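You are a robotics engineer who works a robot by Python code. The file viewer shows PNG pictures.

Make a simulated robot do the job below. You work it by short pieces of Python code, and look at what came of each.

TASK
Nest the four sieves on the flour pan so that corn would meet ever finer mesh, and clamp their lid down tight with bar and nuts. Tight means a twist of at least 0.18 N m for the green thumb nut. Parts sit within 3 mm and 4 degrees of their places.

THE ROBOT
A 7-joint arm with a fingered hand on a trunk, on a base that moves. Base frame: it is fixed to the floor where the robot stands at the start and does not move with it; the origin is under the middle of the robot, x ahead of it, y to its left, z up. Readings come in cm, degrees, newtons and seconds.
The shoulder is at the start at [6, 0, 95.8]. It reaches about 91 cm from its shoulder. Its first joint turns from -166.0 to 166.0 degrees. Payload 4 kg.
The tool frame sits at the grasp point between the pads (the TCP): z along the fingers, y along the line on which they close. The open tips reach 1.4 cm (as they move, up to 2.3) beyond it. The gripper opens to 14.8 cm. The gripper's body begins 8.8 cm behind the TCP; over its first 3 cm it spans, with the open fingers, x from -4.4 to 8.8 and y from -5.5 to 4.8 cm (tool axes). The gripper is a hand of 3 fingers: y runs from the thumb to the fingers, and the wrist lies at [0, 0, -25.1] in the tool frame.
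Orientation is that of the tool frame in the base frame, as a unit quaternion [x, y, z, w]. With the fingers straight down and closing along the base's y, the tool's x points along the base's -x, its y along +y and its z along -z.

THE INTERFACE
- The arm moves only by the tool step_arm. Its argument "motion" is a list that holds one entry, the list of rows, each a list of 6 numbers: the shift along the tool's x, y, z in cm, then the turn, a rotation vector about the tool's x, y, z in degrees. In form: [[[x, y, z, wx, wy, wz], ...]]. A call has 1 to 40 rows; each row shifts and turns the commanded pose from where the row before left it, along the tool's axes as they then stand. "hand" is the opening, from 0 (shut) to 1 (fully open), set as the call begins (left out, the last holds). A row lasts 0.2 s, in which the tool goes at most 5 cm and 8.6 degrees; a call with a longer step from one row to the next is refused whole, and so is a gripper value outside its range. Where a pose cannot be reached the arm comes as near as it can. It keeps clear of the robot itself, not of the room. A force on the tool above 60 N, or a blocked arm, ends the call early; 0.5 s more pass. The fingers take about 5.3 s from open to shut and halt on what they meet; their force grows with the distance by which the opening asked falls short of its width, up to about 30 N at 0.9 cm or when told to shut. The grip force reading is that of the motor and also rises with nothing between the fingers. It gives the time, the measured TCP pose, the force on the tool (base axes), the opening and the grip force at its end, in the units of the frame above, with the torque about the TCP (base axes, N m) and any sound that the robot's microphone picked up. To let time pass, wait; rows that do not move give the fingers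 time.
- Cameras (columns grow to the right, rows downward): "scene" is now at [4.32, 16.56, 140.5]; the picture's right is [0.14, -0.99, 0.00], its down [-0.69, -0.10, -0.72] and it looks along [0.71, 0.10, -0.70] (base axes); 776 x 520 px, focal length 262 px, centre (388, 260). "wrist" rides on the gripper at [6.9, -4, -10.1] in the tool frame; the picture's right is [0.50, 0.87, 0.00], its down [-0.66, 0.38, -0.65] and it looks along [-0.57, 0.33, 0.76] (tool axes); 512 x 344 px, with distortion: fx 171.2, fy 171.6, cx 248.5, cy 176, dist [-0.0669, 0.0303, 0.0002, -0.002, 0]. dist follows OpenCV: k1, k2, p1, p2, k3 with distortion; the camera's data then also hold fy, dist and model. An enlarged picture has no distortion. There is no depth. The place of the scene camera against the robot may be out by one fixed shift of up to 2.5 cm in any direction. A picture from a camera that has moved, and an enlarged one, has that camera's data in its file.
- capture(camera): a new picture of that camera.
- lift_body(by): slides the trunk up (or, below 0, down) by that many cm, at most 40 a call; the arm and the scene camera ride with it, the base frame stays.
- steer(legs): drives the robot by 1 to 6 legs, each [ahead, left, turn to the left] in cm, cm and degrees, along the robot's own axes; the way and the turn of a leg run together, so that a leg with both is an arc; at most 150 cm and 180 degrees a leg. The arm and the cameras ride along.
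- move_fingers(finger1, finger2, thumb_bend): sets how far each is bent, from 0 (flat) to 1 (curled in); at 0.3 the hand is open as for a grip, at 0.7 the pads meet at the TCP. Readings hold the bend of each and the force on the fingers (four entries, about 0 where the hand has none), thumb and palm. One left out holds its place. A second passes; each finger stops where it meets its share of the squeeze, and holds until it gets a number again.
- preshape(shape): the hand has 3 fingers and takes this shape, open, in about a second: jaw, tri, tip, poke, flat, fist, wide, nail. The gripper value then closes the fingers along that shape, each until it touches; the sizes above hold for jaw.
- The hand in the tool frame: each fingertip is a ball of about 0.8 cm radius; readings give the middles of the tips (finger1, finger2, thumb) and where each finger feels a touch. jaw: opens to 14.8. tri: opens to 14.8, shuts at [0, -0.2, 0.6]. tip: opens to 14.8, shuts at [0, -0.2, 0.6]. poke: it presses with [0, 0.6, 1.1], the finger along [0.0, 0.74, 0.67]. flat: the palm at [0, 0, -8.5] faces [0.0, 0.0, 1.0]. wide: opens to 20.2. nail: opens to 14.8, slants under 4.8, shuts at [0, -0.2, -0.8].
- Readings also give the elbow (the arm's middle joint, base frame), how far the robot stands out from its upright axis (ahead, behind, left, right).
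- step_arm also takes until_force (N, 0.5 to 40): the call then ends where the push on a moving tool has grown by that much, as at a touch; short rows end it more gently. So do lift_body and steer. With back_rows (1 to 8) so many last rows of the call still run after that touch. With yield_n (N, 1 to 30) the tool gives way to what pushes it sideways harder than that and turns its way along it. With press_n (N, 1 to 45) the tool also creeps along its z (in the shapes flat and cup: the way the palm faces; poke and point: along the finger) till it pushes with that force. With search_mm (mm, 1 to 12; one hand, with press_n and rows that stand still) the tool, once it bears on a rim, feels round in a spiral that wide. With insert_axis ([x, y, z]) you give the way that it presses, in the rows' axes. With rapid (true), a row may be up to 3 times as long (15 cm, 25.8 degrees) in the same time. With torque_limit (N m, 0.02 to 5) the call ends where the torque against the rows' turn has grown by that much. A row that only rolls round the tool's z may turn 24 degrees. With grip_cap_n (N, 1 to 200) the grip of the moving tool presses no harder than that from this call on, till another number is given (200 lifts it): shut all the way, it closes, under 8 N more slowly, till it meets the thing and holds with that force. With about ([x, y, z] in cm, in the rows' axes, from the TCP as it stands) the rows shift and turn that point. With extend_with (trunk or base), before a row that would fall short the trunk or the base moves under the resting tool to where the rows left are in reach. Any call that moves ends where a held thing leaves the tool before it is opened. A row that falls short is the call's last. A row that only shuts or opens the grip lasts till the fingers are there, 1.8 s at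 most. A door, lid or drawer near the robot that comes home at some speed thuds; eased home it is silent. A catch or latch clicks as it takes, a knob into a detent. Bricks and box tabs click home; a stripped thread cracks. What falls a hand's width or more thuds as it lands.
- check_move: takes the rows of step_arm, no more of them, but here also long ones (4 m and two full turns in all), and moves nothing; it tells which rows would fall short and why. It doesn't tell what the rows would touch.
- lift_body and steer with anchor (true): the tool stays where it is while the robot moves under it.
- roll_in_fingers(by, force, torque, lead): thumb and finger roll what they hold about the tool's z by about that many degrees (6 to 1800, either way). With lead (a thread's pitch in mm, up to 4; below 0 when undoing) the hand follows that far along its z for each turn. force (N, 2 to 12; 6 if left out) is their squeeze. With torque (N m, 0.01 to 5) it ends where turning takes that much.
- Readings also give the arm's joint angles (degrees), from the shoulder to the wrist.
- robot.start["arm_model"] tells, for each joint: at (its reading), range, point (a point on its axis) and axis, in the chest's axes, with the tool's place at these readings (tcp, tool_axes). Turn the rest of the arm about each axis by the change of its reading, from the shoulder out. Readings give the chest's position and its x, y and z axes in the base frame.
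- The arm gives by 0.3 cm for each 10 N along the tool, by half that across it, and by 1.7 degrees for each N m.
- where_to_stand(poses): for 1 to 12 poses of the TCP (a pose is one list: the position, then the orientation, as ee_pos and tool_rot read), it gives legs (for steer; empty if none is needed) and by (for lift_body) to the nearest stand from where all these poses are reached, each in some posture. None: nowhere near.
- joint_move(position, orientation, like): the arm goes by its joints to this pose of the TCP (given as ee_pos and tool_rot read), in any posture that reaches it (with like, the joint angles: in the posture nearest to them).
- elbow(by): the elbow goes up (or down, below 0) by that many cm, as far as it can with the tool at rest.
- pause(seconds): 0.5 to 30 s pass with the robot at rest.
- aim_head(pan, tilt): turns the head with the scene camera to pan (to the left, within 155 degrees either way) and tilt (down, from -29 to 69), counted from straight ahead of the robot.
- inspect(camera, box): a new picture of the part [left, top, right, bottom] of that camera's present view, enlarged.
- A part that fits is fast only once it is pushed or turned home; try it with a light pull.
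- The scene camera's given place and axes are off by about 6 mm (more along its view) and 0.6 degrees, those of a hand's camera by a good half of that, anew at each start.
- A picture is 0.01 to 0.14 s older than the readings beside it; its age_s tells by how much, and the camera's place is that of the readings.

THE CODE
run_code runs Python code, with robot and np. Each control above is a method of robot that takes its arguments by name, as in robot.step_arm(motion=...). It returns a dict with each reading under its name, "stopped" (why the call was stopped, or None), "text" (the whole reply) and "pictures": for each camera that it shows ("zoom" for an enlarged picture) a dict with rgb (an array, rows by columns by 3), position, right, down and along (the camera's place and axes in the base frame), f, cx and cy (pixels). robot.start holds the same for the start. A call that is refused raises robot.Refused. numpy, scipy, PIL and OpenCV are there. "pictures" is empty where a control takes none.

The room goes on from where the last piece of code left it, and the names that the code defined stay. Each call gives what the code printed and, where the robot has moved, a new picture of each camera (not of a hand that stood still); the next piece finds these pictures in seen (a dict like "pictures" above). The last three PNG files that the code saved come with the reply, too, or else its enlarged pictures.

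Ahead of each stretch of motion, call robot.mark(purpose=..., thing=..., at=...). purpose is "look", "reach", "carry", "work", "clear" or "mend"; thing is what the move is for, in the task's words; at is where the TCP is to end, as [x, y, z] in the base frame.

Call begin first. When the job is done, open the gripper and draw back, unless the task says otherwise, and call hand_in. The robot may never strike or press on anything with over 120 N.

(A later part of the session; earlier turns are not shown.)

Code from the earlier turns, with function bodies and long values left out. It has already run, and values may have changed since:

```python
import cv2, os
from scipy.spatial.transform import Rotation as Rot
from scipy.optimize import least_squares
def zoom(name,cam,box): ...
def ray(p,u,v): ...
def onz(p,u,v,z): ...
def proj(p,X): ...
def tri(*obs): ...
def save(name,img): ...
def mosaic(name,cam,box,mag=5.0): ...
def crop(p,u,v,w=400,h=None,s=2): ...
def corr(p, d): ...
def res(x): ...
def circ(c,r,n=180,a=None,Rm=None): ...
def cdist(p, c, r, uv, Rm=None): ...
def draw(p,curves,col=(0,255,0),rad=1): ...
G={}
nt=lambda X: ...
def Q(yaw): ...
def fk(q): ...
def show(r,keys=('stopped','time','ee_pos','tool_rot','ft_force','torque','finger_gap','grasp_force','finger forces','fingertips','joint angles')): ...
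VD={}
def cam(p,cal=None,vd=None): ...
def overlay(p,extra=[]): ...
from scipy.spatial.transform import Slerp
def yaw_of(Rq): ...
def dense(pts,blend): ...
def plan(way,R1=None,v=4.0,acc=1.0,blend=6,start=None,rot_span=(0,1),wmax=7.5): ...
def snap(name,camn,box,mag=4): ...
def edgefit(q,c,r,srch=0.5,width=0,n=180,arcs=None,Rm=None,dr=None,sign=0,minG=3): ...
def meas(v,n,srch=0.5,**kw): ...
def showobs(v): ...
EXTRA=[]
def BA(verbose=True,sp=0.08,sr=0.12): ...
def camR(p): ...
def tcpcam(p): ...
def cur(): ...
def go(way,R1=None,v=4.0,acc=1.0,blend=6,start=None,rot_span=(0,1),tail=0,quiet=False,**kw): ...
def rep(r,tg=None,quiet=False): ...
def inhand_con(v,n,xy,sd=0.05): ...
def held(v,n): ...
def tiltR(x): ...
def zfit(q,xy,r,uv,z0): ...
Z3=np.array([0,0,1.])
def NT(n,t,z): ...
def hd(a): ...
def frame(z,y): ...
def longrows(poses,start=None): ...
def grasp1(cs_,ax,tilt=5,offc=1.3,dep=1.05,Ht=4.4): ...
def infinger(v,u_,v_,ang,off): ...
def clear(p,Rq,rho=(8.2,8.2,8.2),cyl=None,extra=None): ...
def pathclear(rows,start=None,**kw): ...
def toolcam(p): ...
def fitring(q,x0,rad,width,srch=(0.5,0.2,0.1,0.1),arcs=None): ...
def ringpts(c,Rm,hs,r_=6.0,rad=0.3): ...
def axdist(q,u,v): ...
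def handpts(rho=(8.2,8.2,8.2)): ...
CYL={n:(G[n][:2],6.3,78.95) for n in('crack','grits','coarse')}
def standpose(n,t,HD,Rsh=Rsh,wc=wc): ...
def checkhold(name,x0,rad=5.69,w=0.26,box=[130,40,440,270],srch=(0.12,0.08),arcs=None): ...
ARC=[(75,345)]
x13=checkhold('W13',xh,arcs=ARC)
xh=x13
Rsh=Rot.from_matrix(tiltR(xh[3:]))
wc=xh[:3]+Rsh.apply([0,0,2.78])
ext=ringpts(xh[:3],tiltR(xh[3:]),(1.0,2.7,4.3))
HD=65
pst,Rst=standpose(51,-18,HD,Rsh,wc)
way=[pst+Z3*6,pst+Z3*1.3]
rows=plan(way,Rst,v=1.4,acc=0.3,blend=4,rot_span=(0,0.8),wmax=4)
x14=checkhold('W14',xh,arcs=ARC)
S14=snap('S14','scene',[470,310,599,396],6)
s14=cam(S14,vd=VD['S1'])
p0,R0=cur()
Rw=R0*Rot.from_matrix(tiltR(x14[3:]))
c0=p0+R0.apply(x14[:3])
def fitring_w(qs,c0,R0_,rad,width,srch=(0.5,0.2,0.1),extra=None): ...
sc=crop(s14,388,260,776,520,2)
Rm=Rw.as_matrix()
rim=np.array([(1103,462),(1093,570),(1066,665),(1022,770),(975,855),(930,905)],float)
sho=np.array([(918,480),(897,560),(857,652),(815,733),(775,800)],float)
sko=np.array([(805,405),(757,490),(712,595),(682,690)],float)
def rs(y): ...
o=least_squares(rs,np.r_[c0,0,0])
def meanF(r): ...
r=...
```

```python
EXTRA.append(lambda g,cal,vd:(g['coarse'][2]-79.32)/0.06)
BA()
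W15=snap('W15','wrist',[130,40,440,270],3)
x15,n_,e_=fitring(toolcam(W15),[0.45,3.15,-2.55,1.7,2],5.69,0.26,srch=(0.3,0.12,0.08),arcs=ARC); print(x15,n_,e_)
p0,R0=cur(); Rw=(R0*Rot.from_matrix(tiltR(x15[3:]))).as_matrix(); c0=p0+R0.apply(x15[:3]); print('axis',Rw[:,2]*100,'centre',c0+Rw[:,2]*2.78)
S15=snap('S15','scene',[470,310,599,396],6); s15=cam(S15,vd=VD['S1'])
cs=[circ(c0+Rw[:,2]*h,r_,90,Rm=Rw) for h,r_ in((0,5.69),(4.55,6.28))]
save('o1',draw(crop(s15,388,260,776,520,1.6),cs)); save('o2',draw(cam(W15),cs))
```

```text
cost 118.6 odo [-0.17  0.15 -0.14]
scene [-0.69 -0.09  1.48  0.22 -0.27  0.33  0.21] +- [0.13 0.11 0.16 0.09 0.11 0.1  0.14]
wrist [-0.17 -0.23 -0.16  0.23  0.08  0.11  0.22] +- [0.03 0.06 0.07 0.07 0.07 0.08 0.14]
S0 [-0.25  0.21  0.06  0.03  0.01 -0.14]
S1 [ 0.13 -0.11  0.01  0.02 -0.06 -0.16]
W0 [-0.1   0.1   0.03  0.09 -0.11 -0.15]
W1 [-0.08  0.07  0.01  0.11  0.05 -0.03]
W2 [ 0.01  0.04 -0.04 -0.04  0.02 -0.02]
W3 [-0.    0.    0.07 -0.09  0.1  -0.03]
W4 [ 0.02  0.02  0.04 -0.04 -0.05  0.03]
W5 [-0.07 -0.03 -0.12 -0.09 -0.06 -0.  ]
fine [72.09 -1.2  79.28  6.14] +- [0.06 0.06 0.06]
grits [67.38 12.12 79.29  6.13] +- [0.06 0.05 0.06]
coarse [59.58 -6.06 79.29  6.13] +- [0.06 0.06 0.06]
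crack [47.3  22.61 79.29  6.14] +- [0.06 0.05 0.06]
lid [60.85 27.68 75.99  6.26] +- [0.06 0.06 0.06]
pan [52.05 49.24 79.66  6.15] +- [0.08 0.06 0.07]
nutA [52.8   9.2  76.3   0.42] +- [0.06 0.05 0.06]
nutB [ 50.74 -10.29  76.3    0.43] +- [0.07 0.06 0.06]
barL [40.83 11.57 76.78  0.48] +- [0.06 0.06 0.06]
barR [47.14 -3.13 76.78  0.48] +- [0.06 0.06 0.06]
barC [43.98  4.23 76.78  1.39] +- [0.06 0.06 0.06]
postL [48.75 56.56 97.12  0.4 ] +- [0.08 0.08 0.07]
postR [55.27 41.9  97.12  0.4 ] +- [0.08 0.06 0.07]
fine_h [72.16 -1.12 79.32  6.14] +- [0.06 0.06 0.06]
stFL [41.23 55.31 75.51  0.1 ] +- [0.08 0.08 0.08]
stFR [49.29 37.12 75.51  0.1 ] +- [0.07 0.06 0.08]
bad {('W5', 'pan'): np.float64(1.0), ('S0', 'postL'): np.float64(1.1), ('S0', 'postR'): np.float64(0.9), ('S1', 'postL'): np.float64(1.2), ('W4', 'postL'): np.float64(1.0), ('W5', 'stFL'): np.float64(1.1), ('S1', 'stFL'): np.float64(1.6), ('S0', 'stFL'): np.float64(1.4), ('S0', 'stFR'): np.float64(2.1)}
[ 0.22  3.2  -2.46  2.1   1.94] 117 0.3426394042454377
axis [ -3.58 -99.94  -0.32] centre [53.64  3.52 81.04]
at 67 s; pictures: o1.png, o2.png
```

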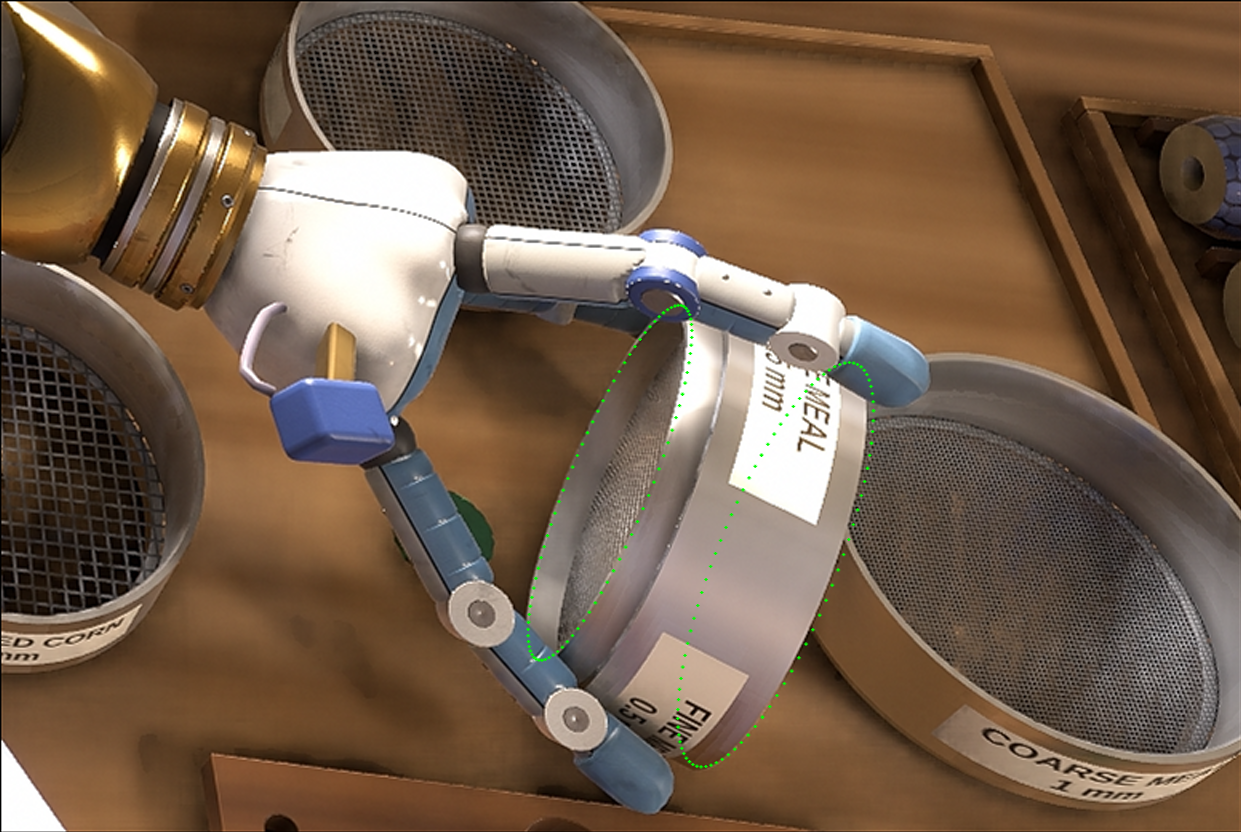

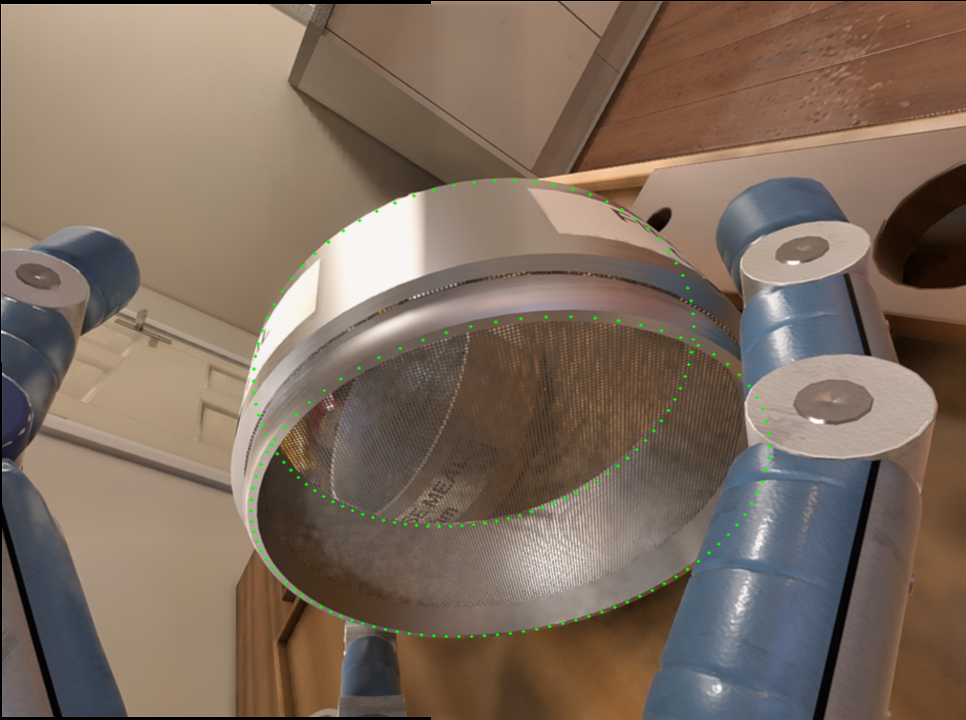

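```python
def mkCYL(skip=()):
    C_={n:(G[n][:2],6.3,G[n][2]) for n in('crack','grits','coarse')}
    C_.update({'nutA':(G['nutA'][:2],1.4,76.3),'nutB':(G['nutB'][:2],1.4,76.3),'knob':(G['lid'][:2],1.2,78.4),'lid':(G['lid'][:2],6.3,76.0),'postR':(G['postR'][:2],.42,97.15),'postL':(G['postL'][:2],.42,97.15),
      'tape':(np.array([36.87,42.58]),5.5,79.6),'nose':(np.array([36.45,30.41]),2,79.6)})
    for i,t in enumerate(np.linspace(0,1,9)): C_['bar%d'%i]=(G['barL'][:2]*(1-t)+G['barR'][:2]*t,2.1,76.8)
    for i,n in enumerate(np.arange(42,70,5)): C_['cob%d'%i]=(NT(n,-46,0)[:2],6,79.6)
    return {k:v for k,v in C_.items() if not any(k.startswith(s_) for s_ in skip)}
CYL=mkCYL()
cwheel=c0+Rw[:,2]*2.78; aw=Rw[:,2].copy(); aw[2]=0; aw/=np.linalg.norm(aw)   # aw: from skirt to open side
wheel=ringpts(c0,Rw,(0.1,1.0,1.8,2.6,3.4,4.4),6.13,0.16)
def cloudclear(rows,cloud,rhos,start=None):
    p,Rq=start or cur(); out=[]
    for r_,rho in zip(rows,rhos):
        p=p+Rq.apply(r_[:3]); Rq=Rq*Rot.from_rotvec(r_[3:],degrees=True); H=handpts(rho); X=p+Rq.apply(H[:,:3])
        out.append((np.linalg.norm(X[:,None]-cloud[None,:,:3],axis=2)-H[:,3:]-cloud[None,:,3]).min())
    return np.array(out)
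p0,R0=cur()
w1=[p0+R0.apply([0.3,-0.5,-0.4]),p0+R0.apply([0.3,-3,-2.5]),p0+R0.apply([0.3,-10,-3.5])]
R1=R0*Rot.from_rotvec([-15,0,0],degrees=True)
rows1=plan(w1,R1,v=2,acc=0.3,blend=2,rot_span=(0.35,1)); print(cloudclear(rows1,wheel,[(8.9,8.9,6.9)]*40),{k:v for k,v in pathclear(rows1,rho=(9,9,7),cyl=CYL).items() if v<2})
PIT=14
R2=frame(-aw*np.cos(np.radians(PIT))-Z3*np.sin(np.radians(PIT)),Z3)
ptip=cwheel+aw*(1.77-2.0)+Z3*6.13; p2=ptip-R2.apply([0,-0.28,0.62]); pre=p2+aw*4.5+Z3*0.3
w2_=[p0+Z3*16+aw*2,pre+Z3*7+aw*1.5,pre]
rows2=plan(w2_,R2,v=2,acc=0.4,blend=4,start=(w1[-1],R1),wmax=7.0,rot_span=(0,0.92))
rh=[(max(2.7,8.9-0.27*i),)*2+(max(2.7,min(6.9,8.9-0.27*i)),) for i in range(40)]
print(len(rows2),cloudclear(rows2,wheel,rh,start=(w1[-1],R1)),{k:v for k,v in pathclear(rows2,start=(w1[-1],R1),rho=(3,3,3),cyl=CYL).items() if v<5})
print(robot.check_move(motion=[longrows([(w1[-1],R1)])+rows2])['text'])
```

```text
[-0.65 -0.47 -0.27  0.02  0.46  1.08  1.9   2.73  3.47  4.06  4.46  4.61] {'crack': 1.4, 'grits': 1.5}
28 [4.69 4.81 5.06 5.48 6.04 6.73 7.48 8.24 8.97 9.57 9.89 9.9  9.7  9.37 8.95 8.48 7.95 7.04 6.14 5.26 4.41 3.61 2.92 2.44 2.47 2.35 2.11 2.02] {'coarse': 3.5}
every row is in reach
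fingertips at the last pose, as now bent (base frame): [[45.7, 0.3, 92.1], [61.2, -0.1, 92.1], [53.3, -2.2, 81.0]]
at 67 s; pictures: scene, wrist
```

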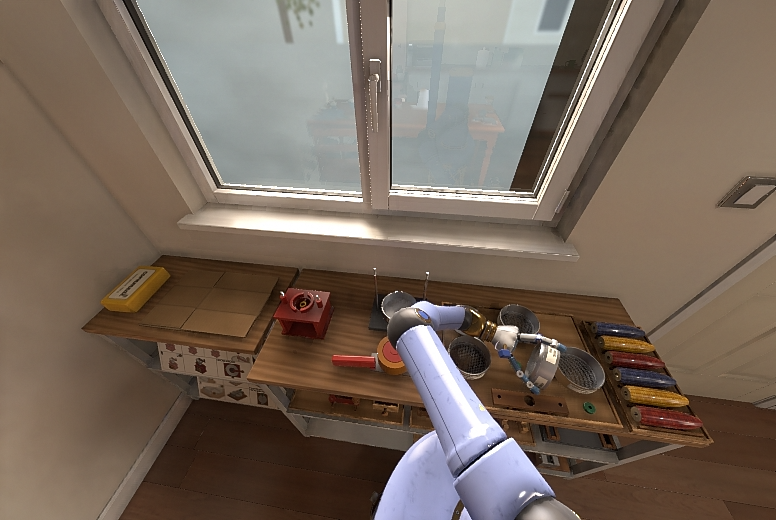

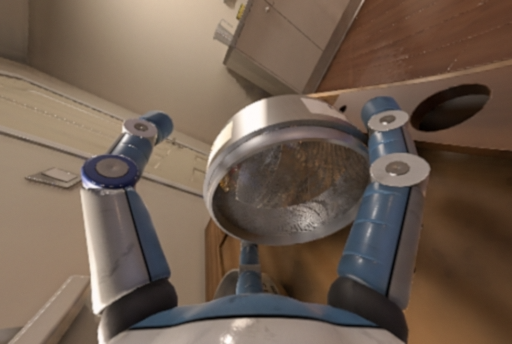

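```python
robot.mark(purpose='mend',thing='fine meal sieve: take it from its open side',at=[float(x) for x in p2])
r=robot.step_arm(motion=[rows1]); rep(r,w1[-1])
S16=snap('S16','scene',[470,310,599,396],6); s16=cam(S16,vd=VD['S1'])
save('o1',draw(crop(s16,388,260,776,520,1.6),cs))
```

```text
stopped: None; time: 69.9; ee_pos: [53.6, 6.82, 94.14]; tool_rot: [-0.001, 0.804, -0.595, -0.002]; ft_force: [-0.2, 0.9, 0.6]; torque: [-0.03, 0.0, 0.02]; finger_gap: 12.25; grasp_force: 0.1; finger forces: [0.0, 0.0, 0.0, 0.0, 0.0, 0.0]; fingertips: [[7.68, 4.38, 0.3], [-7.8, 4.33, 0.29], [-0.07, -6.91, 0.63]]; joint angles: [-39.9, 70.4, -52.0, 95.1, -17.8, 65.3, -56.3]
   camTCP [53.73  6.94 94.07] rot [-73.     0.16   0.19] err ee [-0.09  0.01 -0.14] err cam [ 0.04  0.12 -0.2 ] []
at 70 s; pictures: scene, wrist, o1.png
```

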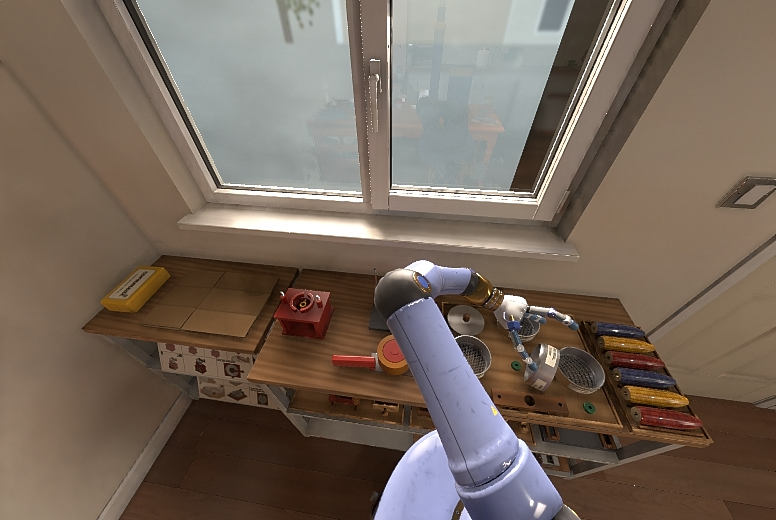

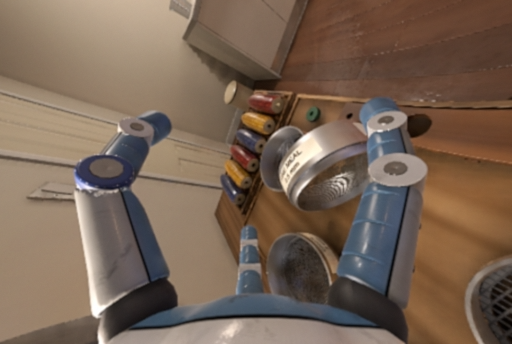

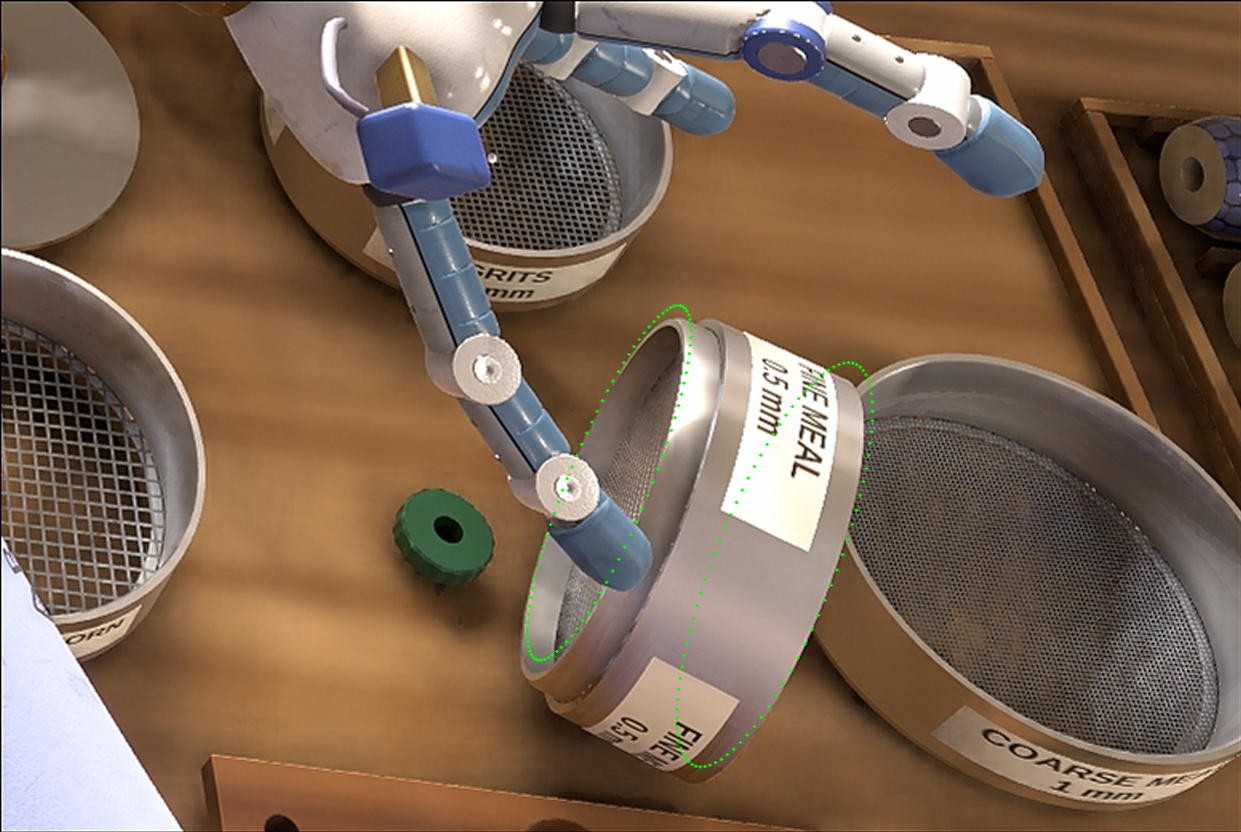

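```python
c1,R_,n_,e_=fitring_w([s16],c0+[-0.5,0,0],Rw,5.69,0.26,srch=(0.2,0.1)); print(c1-c0,R_[:,2],n_,e_)
c0=c0+[-0.5,0.02,0]; cwheel=c0+aw*2.78
ptip=cwheel+aw*(1.77-2.0)+Z3*6.13; p2=ptip-R2.apply([0,-0.28,0.62]); pre=p2+aw*4.7+Z3*0.1
w2_=[np.array([53.5,1.7,100]),pre+Z3*7+aw*1.5,pre]
rows2=plan(w2_,R2,v=2,acc=0.4,blend=4,wmax=7.0,rot_span=(0,0.92))
r=robot.step_arm(motion=[rows2],hand=0.27); rep(r,pre); print(r['elbow'])
W17=snap('W17','wrist',[0,0,330,300],3)
cs=[circ(c0+Rw[:,2]*h,r_,90,Rm=Rw) for h,r_ in((1.0,5.98),(4.55,6.13))]
save('o1',draw(cam(W17),cs))
```

```text
[-0.22 -0.06 -0.63] [-0.03 -1.   -0.  ] [114] 0.17128929354297245
stopped: None; time: 75.9; ee_pos: [52.93, -1.57, 87.78]; tool_rot: [0.015, 0.787, 0.617, 0.013]; ft_force: [0.3, 0.6, 0.1]; torque: [0.04, 0.0, 0.01]; finger_gap: 3.87; grasp_force: 0.0; finger forces: [0.0, 0.1, 0.0, 0.0, 0.0, 0.0]; fingertips: [[2.46, 1.37, 0.62], [-2.44, 1.4, 0.58], [-0.01, -2.84, 0.64]]; joint angles: [62.4, 70.8, 0.4, 75.1, 51.2, 97.3, -153.1]
   camTCP [52.95 -1.48 87.84] rot [76.21 -1.72 -1.97] err ee [-0.03 -0.11  0.08] err cam [-0.01 -0.02  0.14] []
[35.52, -12.7, 118.46]
at 76 s; pictures: scene, wrist, o1.png
```

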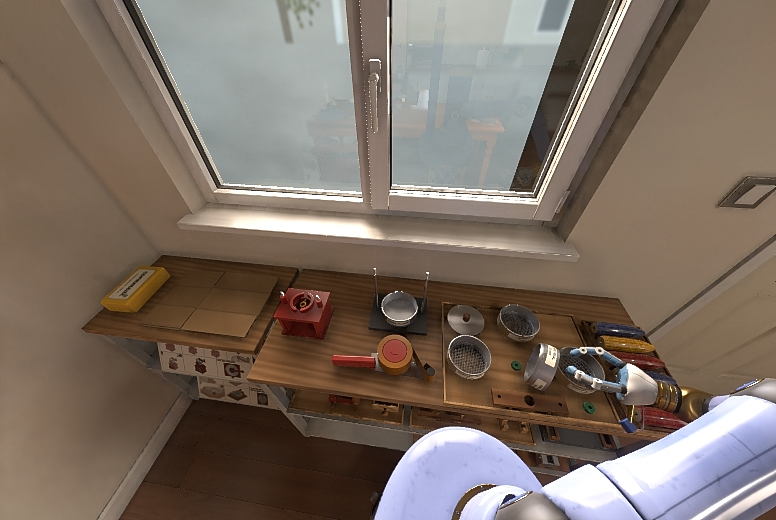

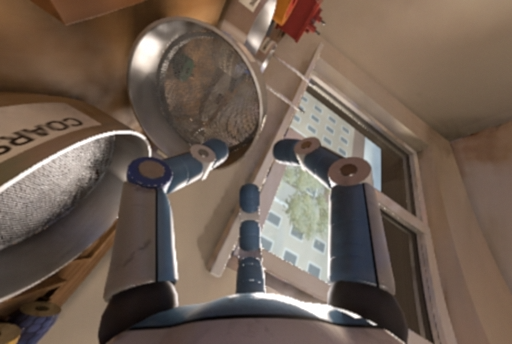

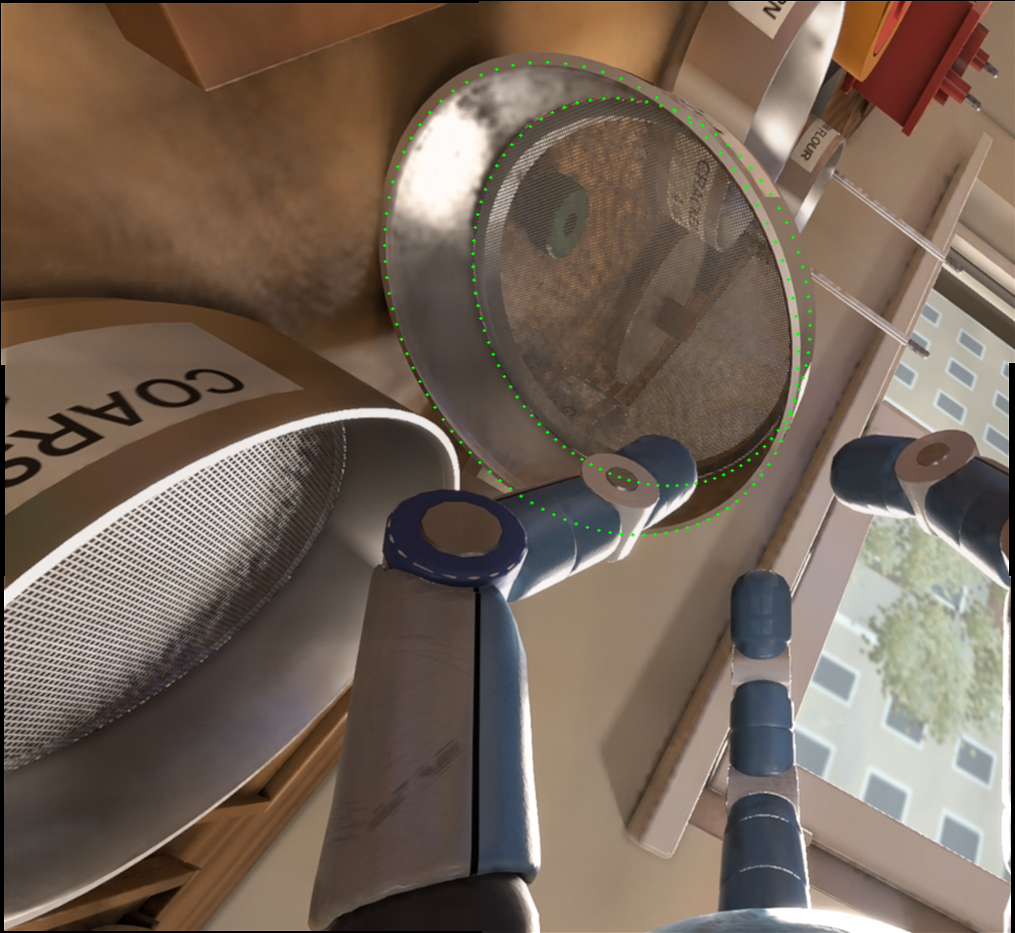

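```python
crim,Rr,n_,e_=fitring_w([cam(W17)],c0+aw*4.55,Rw,6.135,0.3,srch=(0.2,0.1)); print(crim,c0+aw*4.55,Rr[:,2],n_,e_)
ptip=crim-aw*2.0+Z3*6.135; p2=ptip-R2.apply([0,-0.28,0.62])
r=go([p2+aw*2.5+Z3*0.3,p2],R2,v=0.8,acc=0.3,blend=1.5,until_force=3)
if not r['stopped']:
    r=robot.step_arm(motion=[[[0]*6]*3],hand=0.0,grip_cap_n=20); rep(r); print(r['bend'])
S18=snap('S18','scene',[500,320,629,406],6); save('o1',crop(S18,388,260,776,520,1.6)['rgb'])
```

```text
[53.12  1.88 80.93] [53.08  1.77 81.05] [-0.03 -1.    0.  ] [137] 0.5325060750395525
stopped: None; time: 78.5; ee_pos: [53.03, 3.47, 87.57]; tool_rot: [0.012, 0.788, 0.615, 0.013]; ft_force: [-0.3, 0.5, -0.1]; torque: [0.02, 0.01, 0.02]; finger_gap: 3.87; grasp_force: 0.1; finger forces: [0.0, 0.0, 0.1, 0.0, 0.1, 0.0]; fingertips: [[2.46, 1.37, 0.62], [-2.44, 1.4, 0.58], [-0.01, -2.84, 0.64]]; joint angles: [59.4, 68.1, 2.5, 82.9, 52.9, 91.1, -155.2]
   camTCP [53.2   3.45 87.53] rot [75.93 -1.62 -1.53] err ee [-0.14  0.12  0.08] err cam [0.03 0.1  0.05] []
stopped: None; time: 80.5; ee_pos: [53.02, 3.46, 87.53]; tool_rot: [0.013, 0.788, 0.615, 0.012]; ft_force: [-0.3, -0.5, 0.2]; torque: [-0.01, 0.03, 0.01]; finger_gap: 0.11; grasp_force: 19.9; finger forces: [0.1, 0.1, 0.0, 0.0, 20.7, 0.0]; fingertips: [[0.5, 0.42, 0.47], [-0.59, 0.61, 0.44], [-0.04, -0.66, 0.61]]; joint angles: [59.4, 68.2, 2.5, 82.9, 52.9, 91.1, -155.2]
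   camTCP [53.19  3.45 87.49] rot [75.92 -1.58 -1.56] ['mean force: [-0.04, 0.13, 0.04]', 'touch: [-, -, [0.01, -0.29, 0.66]]']
[0.71, 0.71, 0.7]
at 81 s; pictures: scene, wrist, o1.png
```

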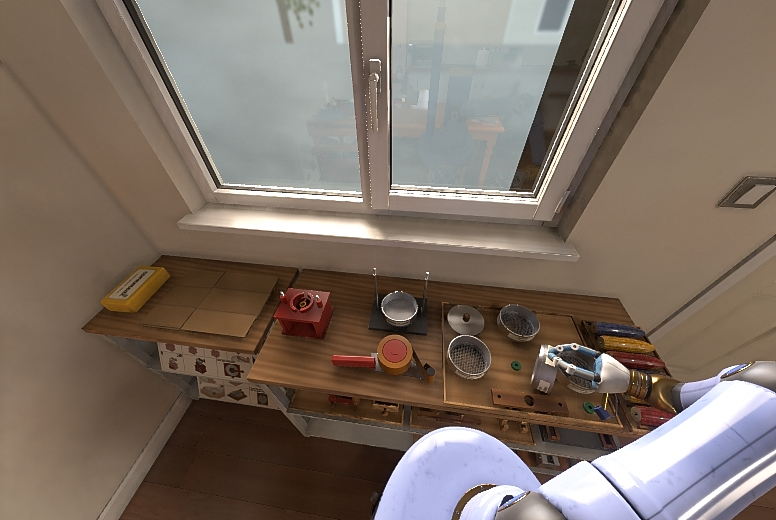

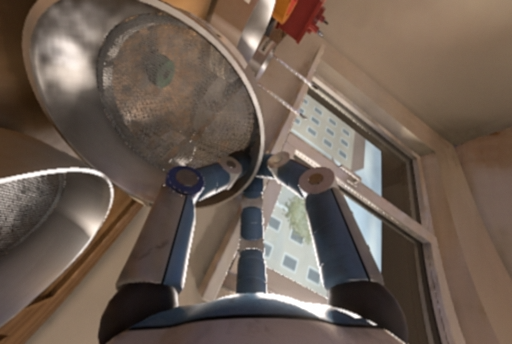

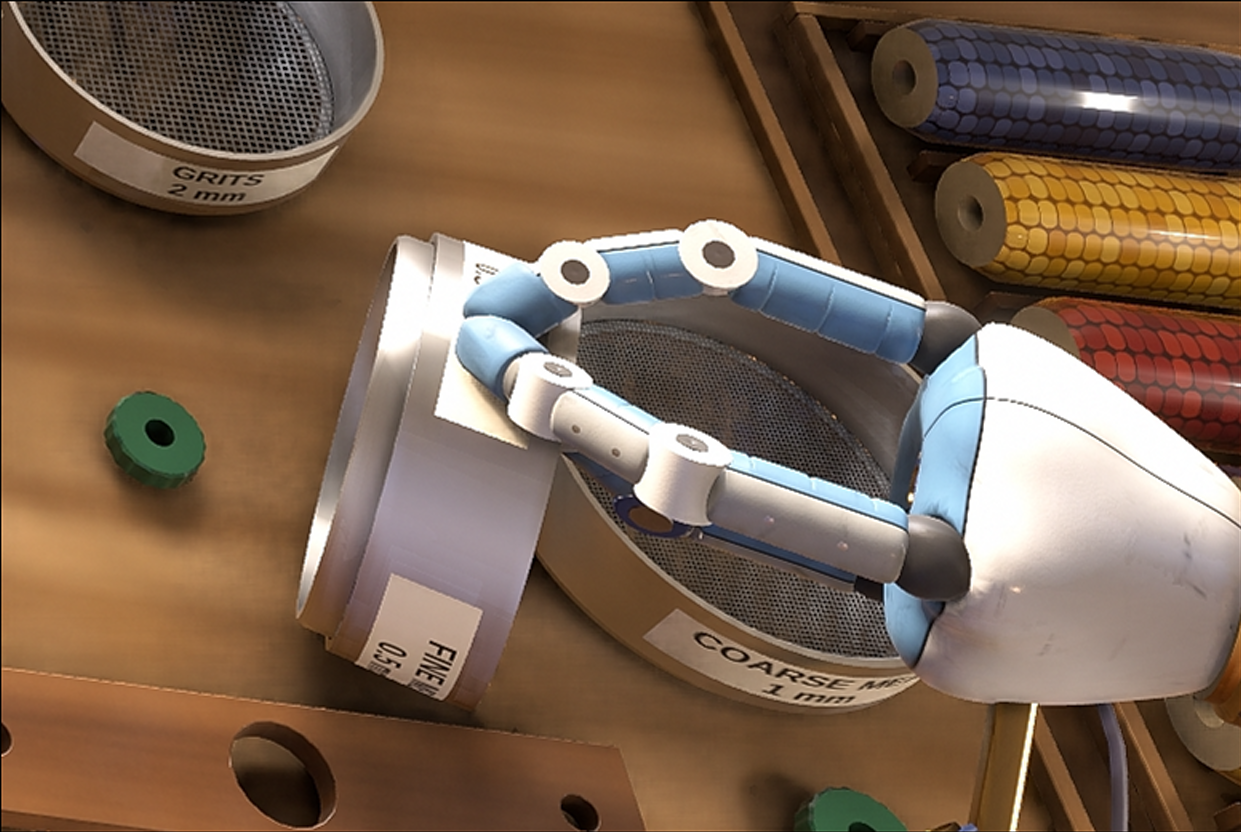

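```python
W18=snap('W18','wrist',[0,0,330,240],3)
tq=toolcam(W18); p0,R0=cur()
x0=np.r_[R0.inv().apply(crim-p0),-14,0]; print(R0.inv().apply(-aw))
x0[3]=np.degrees(-np.arcsin(R0.inv().apply(-aw)[1]))
x18,n_,e_=fitring(tq,x0,6.135,0.3,srch=(0.6,0.3,0.1,0.1)); print(x0,x18,n_,e_)
Rm=tiltR(x18[3:]); print('top wall at rim, at 2cm',x18[:3]+Rm[:,1]*6.135,x18[:3]+Rm[:,1]*6.135+Rm[:,2]*2)
save('o1',draw(tq,[circ(x18[:3],6.135,90,Rm=Rm),circ(x18[:3]+Rm[:,2]*3.6,5.98,90,Rm=Rm)]))
z=zoom('z','wrist',[205,130,305,197]); save('o2',cv2.resize(z['rgb'],None,fx=2,fy=2,interpolation=cv2.INTER_CUBIC))
```

```text
[-0.    0.24  0.97]
[  0.05  -6.74   0.08 -14.07   0.  ] [ -0.13  -6.09   0.24 -14.87   0.36] 74 0.5707697505258892
top wall at rim, at 2cm [-0.14 -0.16 -1.34] [-0.13  0.35  0.6 ]
at 81 s; pictures: o1.png, o2.png
```

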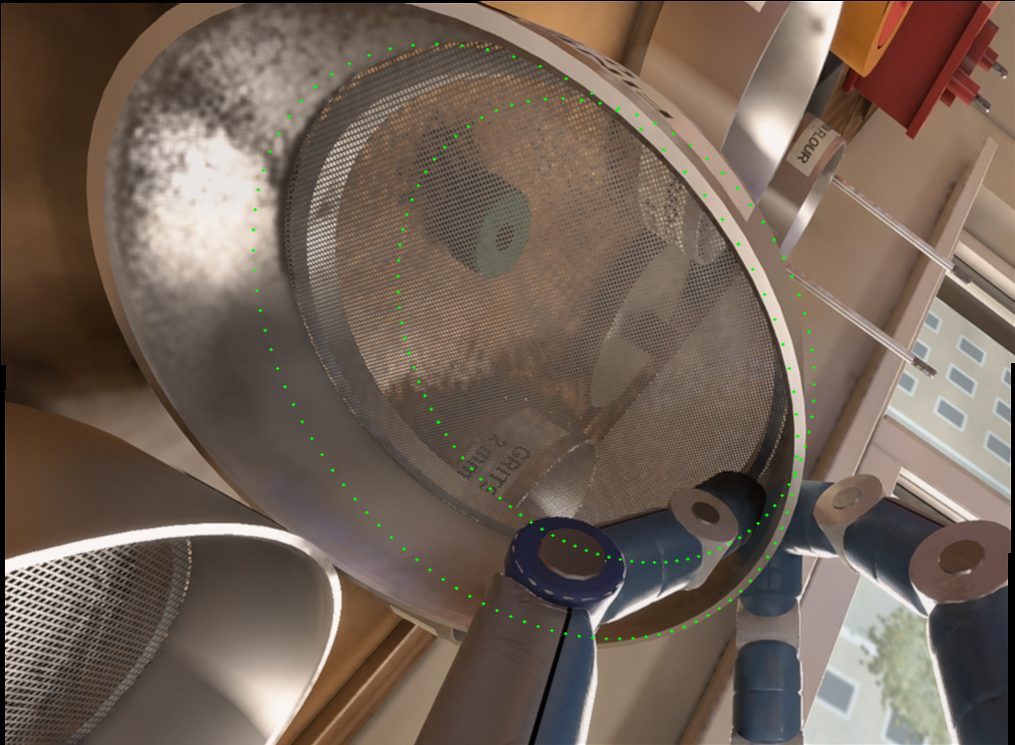

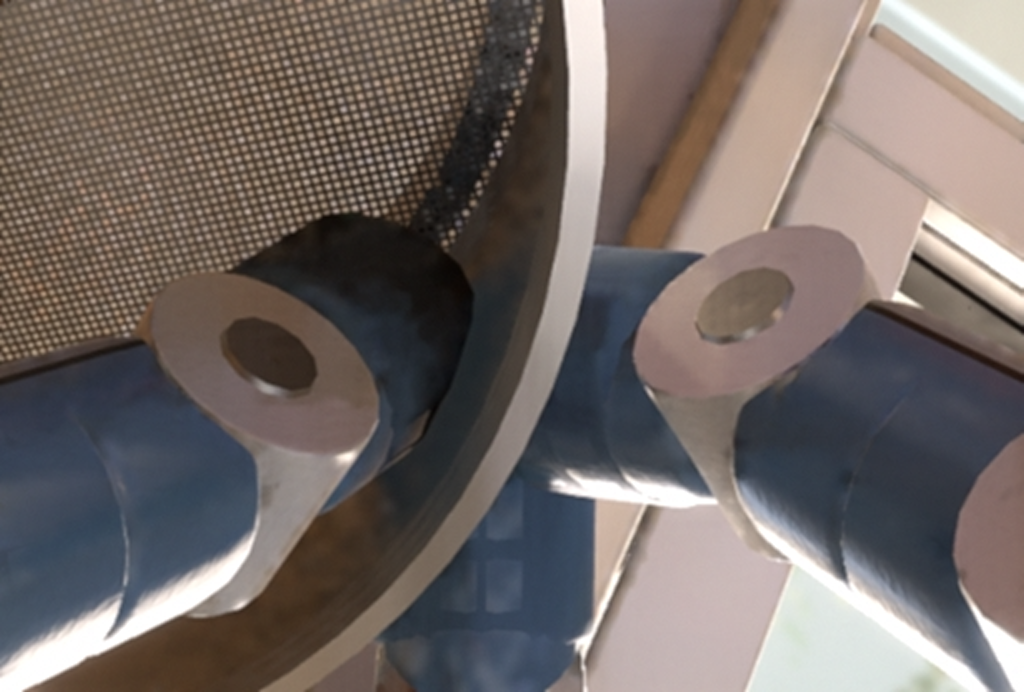

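```python
m=np.array([(96,200),(155,28),(600,92),(738,247),(797,430),(765,565),(690,622),(250,515),(127,320)],float)
o=least_squares(lambda y:cdist(tq,y[:3],6.135,m,tiltR(y[3:])),x0); print(o.x,o.fun)
x18,n_,e_=fitring(tq,o.x,6.135,0.3,srch=(0.1,0.08)); print(x18,n_,e_)
Rm=tiltR(x18[3:]); print('top wall at rim, at 2cm',x18[:3]+Rm[:,1]*6.135,x18[:3]+Rm[:,1]*6.135+Rm[:,2]*2,'world',p0+R0.apply(x18[:3]),R0.apply(Rm[:,2]))
save('o1',draw(tq,[circ(x18[:3],6.135,90,Rm=Rm),circ(x18[:3]+Rm[:,2]*3.6,5.98,90,Rm=Rm)]))
```

```text
[ 0.13 -6.49 -1.18 -5.62  0.24] [-1.69  2.91 -2.96  0.32  1.65  3.4  -5.34  6.9  -4.85]
[ 0.09 -6.4  -1.15 -4.93  0.32] 77 0.5779444456909599
top wall at rim, at 2cm [ 0.09 -0.29 -1.68] [ 0.1  -0.11  0.31] world [53.03  0.78 81.56] [ 0.03  0.99 -0.16]
at 81 s; pictures: o1.png
```

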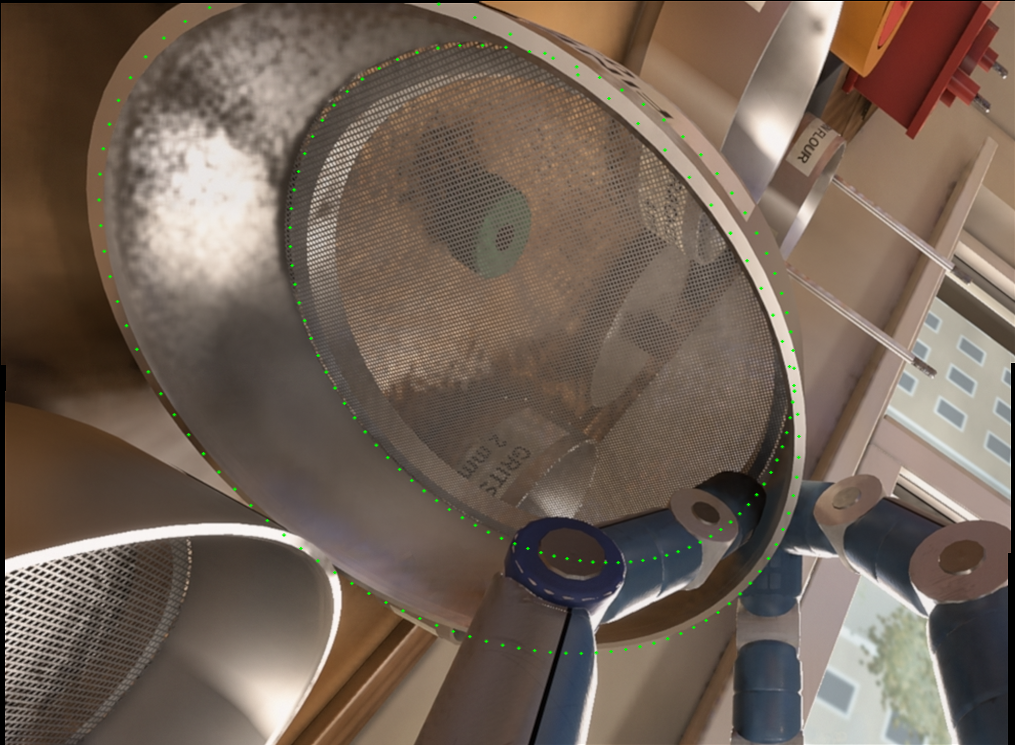

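```python
xh=x18; ext=ringpts(xh[:3],tiltR(xh[3:]),(0.2,1.8,3.3,4.3))
R3=Slerp([0,1],Rot.concatenate([R0,Q(-2)]))(0.45)
way=[p0+[0,0.6,2.0],p0+[0,5,2.2]]
rows=plan(way,R3,v=0.8,acc=0.25,blend=1.5,rot_span=(0.3,1),wmax=4); print(len(rows),{k:v for k,v in pathclear(rows,rho=(1,1,1),extra=ext,cyl=CYL).items() if v<2.5})
pp,Rq=p0,R0
for r_ in rows:
    pp=pp+Rq.apply(r_[:3]); Rq=Rq*Rot.from_rotvec(r_[3:],degrees=True); print({k:v for k,v in clear(pp,Rq,rho=(1,1,1),extra=ext,cyl=CYL).items() if v<2 and 'bar' not in k},round((pp+Rq.apply(ext[:,:3]))[:,2].min()-.3,1))
```

```text
16 {'coarse': -0.0, 'bar4': 1.9, 'bar5': 1.4, 'bar6': 1.0, 'bar7': 0.8, 'bar8': 1.6}
{'coarse': -0.0} 74.8
{'coarse': 0.0} 75.0
{'coarse': 0.2} 75.4
{'coarse': 0.4} 75.8
{'coarse': 0.6} 76.2
{'coarse': 0.7} 76.4
{'coarse': 0.6} 76.6
{'coarse': 0.5} 76.8
{'coarse': 0.5} 76.9
{'coarse': 0.6} 77.1
{'coarse': 0.9} 77.4
{'coarse': 1.2} 77.7
{'coarse': 1.6} 78.0
{'coarse': 1.8} 78.3
{'coarse': 1.9} 78.6
{} 78.7
at 81 s; pictures: none, as the robot has not moved
```

```python
R3=Q(-2)
way=[p0+[0,1.2,2.6],p0+[0,6,3],np.array([53.2,11.5,85.5])]
rows=plan(way,R3,v=0.8,acc=0.25,blend=3,rot_span=(0.17,1),wmax=5); print(len(rows))
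pp,Rq=p0,R0; o_=[]
for r_ in rows:
    pp=pp+Rq.apply(r_[:3]); Rq=Rq*Rot.from_rotvec(r_[3:],degrees=True); o_.append(min(clear(pp,Rq,rho=(1,1,1),extra=ext,cyl=CYL).values()))
print(o_); assert min(o_[4:])>0.6
robot.mark(purpose='mend',thing='fine meal sieve: turn it upright',at=[53.2,11.5,85.5])
r=robot.step_arm(motion=[rows]); rep(r,way[-1]); print(r['elbow'])
W19=snap('W19','wrist',[0,0,330,240],3)
save('o1',draw(toolcam(W19),[circ(x18[:3],6.135,90,Rm=Rm),circ(x18[:3]+Rm[:,2]*3.6,5.98,90,Rm=Rm)]))
```

```text
22
[0.0, 0.1, 0.4, 0.7, 0.9, 0.8, 0.8, 1.1, 1.5, 2.0, 2.2, 2.4, 2.4, 2.4, 2.2, 2.1, 2.0, 2.0, 2.1, 2.3, 2.5, 2.5]
stopped: None; time: 85.3; ee_pos: [53.04, 11.36, 85.38]; tool_rot: [0.017, 1.0, -0.002, -0.001]; ft_force: [-0.4, 0.4, -1.8]; torque: [0.06, 0.0, 0.01]; finger_gap: 0.11; grasp_force: 20.2; finger forces: [0.0, 0.0, 0.0, 0.0, 20.4, 0.1]; fingertips: [[0.52, 0.57, 0.27], [-0.44, 0.6, 0.34], [-0.04, -0.66, 0.61]]; joint angles: [0.9, 38.3, -22.3, 111.6, 24.3, 34.8, -104.3]
   camTCP [53.03 11.49 85.29] rot [-0.02  0.07 -1.98] err ee [-0.16 -0.14 -0.12] err cam [-0.17 -0.01 -0.21] ['touch: [-, -, [-0.02, -0.37, 0.66]]']
[32.33, 15.96, 135.14]
at 85 s; pictures: scene, wrist, o1.png
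```

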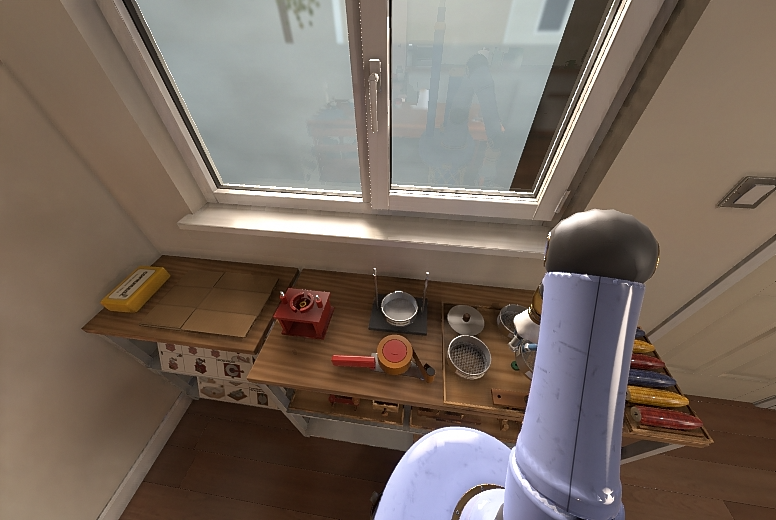

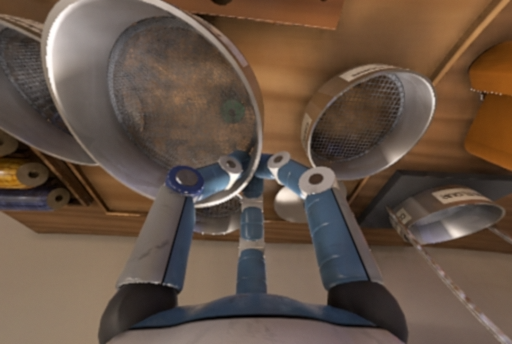

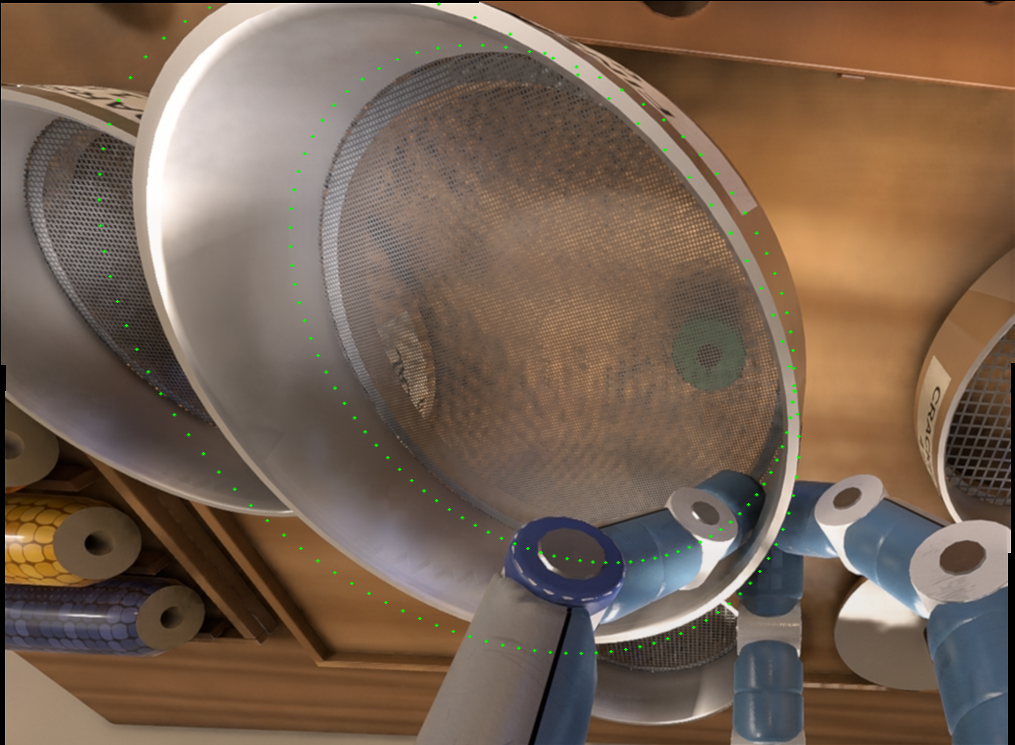

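```python
RIN,ROUT,MESH=5.99,6.28,3.62
def fitsieve(q,x0,srch=(0.12,0.06,0.06),parts=((0,ROUT),(0,RIN),(MESH,5.98)),free=False):
    x=np.array(x0,float)
    for s_ in srch:
        Rm=tiltR(x[3:]); ob=[(h,r_,edgefit(q,x[:3]+Rm[:,2]*h,r_,s_,0,Rm=Rm,dr=0.03,minG=2)) for h,r_ in parts]
        def f(y):
            R_=tiltR(y[3:5]); return np.concatenate([cdist(q,y[:3]+R_[:,2]*h,r_,a,R_)*(1 if h==0 else 0.4) for h,r_,a in ob if len(a)]+[(y[:5]-x)/[1,1,1,5,5]])
        o=least_squares(f,x,loss='cauchy',f_scale=1.0); x=o.x
    return x,[len(a) for _,_,a in ob],round(float(np.median(np.abs(o.fun))),2)
tq=toolcam(W19)
m=np.array([(141,190),(200,27),(550,52),(700,210),(792,440),(765,555),(680,622),(600,637),(440,608),(300,517),(185,370)],float)
mm=np.array([(320,230),(370,103),(495,52),(355,375),(480,517)],float)
o=least_squares(lambda y:np.r_[cdist(tq,y[:3],6.135,m,tiltR(y[3:])),cdist(tq,y[:3]+tiltR(y[3:])[:,2]*MESH,5.98,mm,tiltR(y[3:]))],x18); print(o.x,o.fun)
x19,n_,e_=fitsieve(tq,o.x); print(x19,n_,e_); Rm=tiltR(x19[3:])
save('o1',draw(tq,[circ(x19[:3],RIN,90,Rm=Rm),circ(x19[:3],ROUT,90,Rm=Rm),circ(x19[:3]+Rm[:,2]*MESH,5.98,90,Rm=Rm)]))
```

```text
[ 0.07 -6.57 -0.72 -8.74  0.94] [-3.43  5.25  2.21 -7.2   4.32  5.78 -2.58 -6.77 -1.82  0.74  1.68 -0.32 -3.05 -2.44  0.95  4.1 ]
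[ 0.15 -6.57 -0.63 -8.21  0.27] [142, 112, 84] 0.89
at 85 s; pictures: o1.png
```

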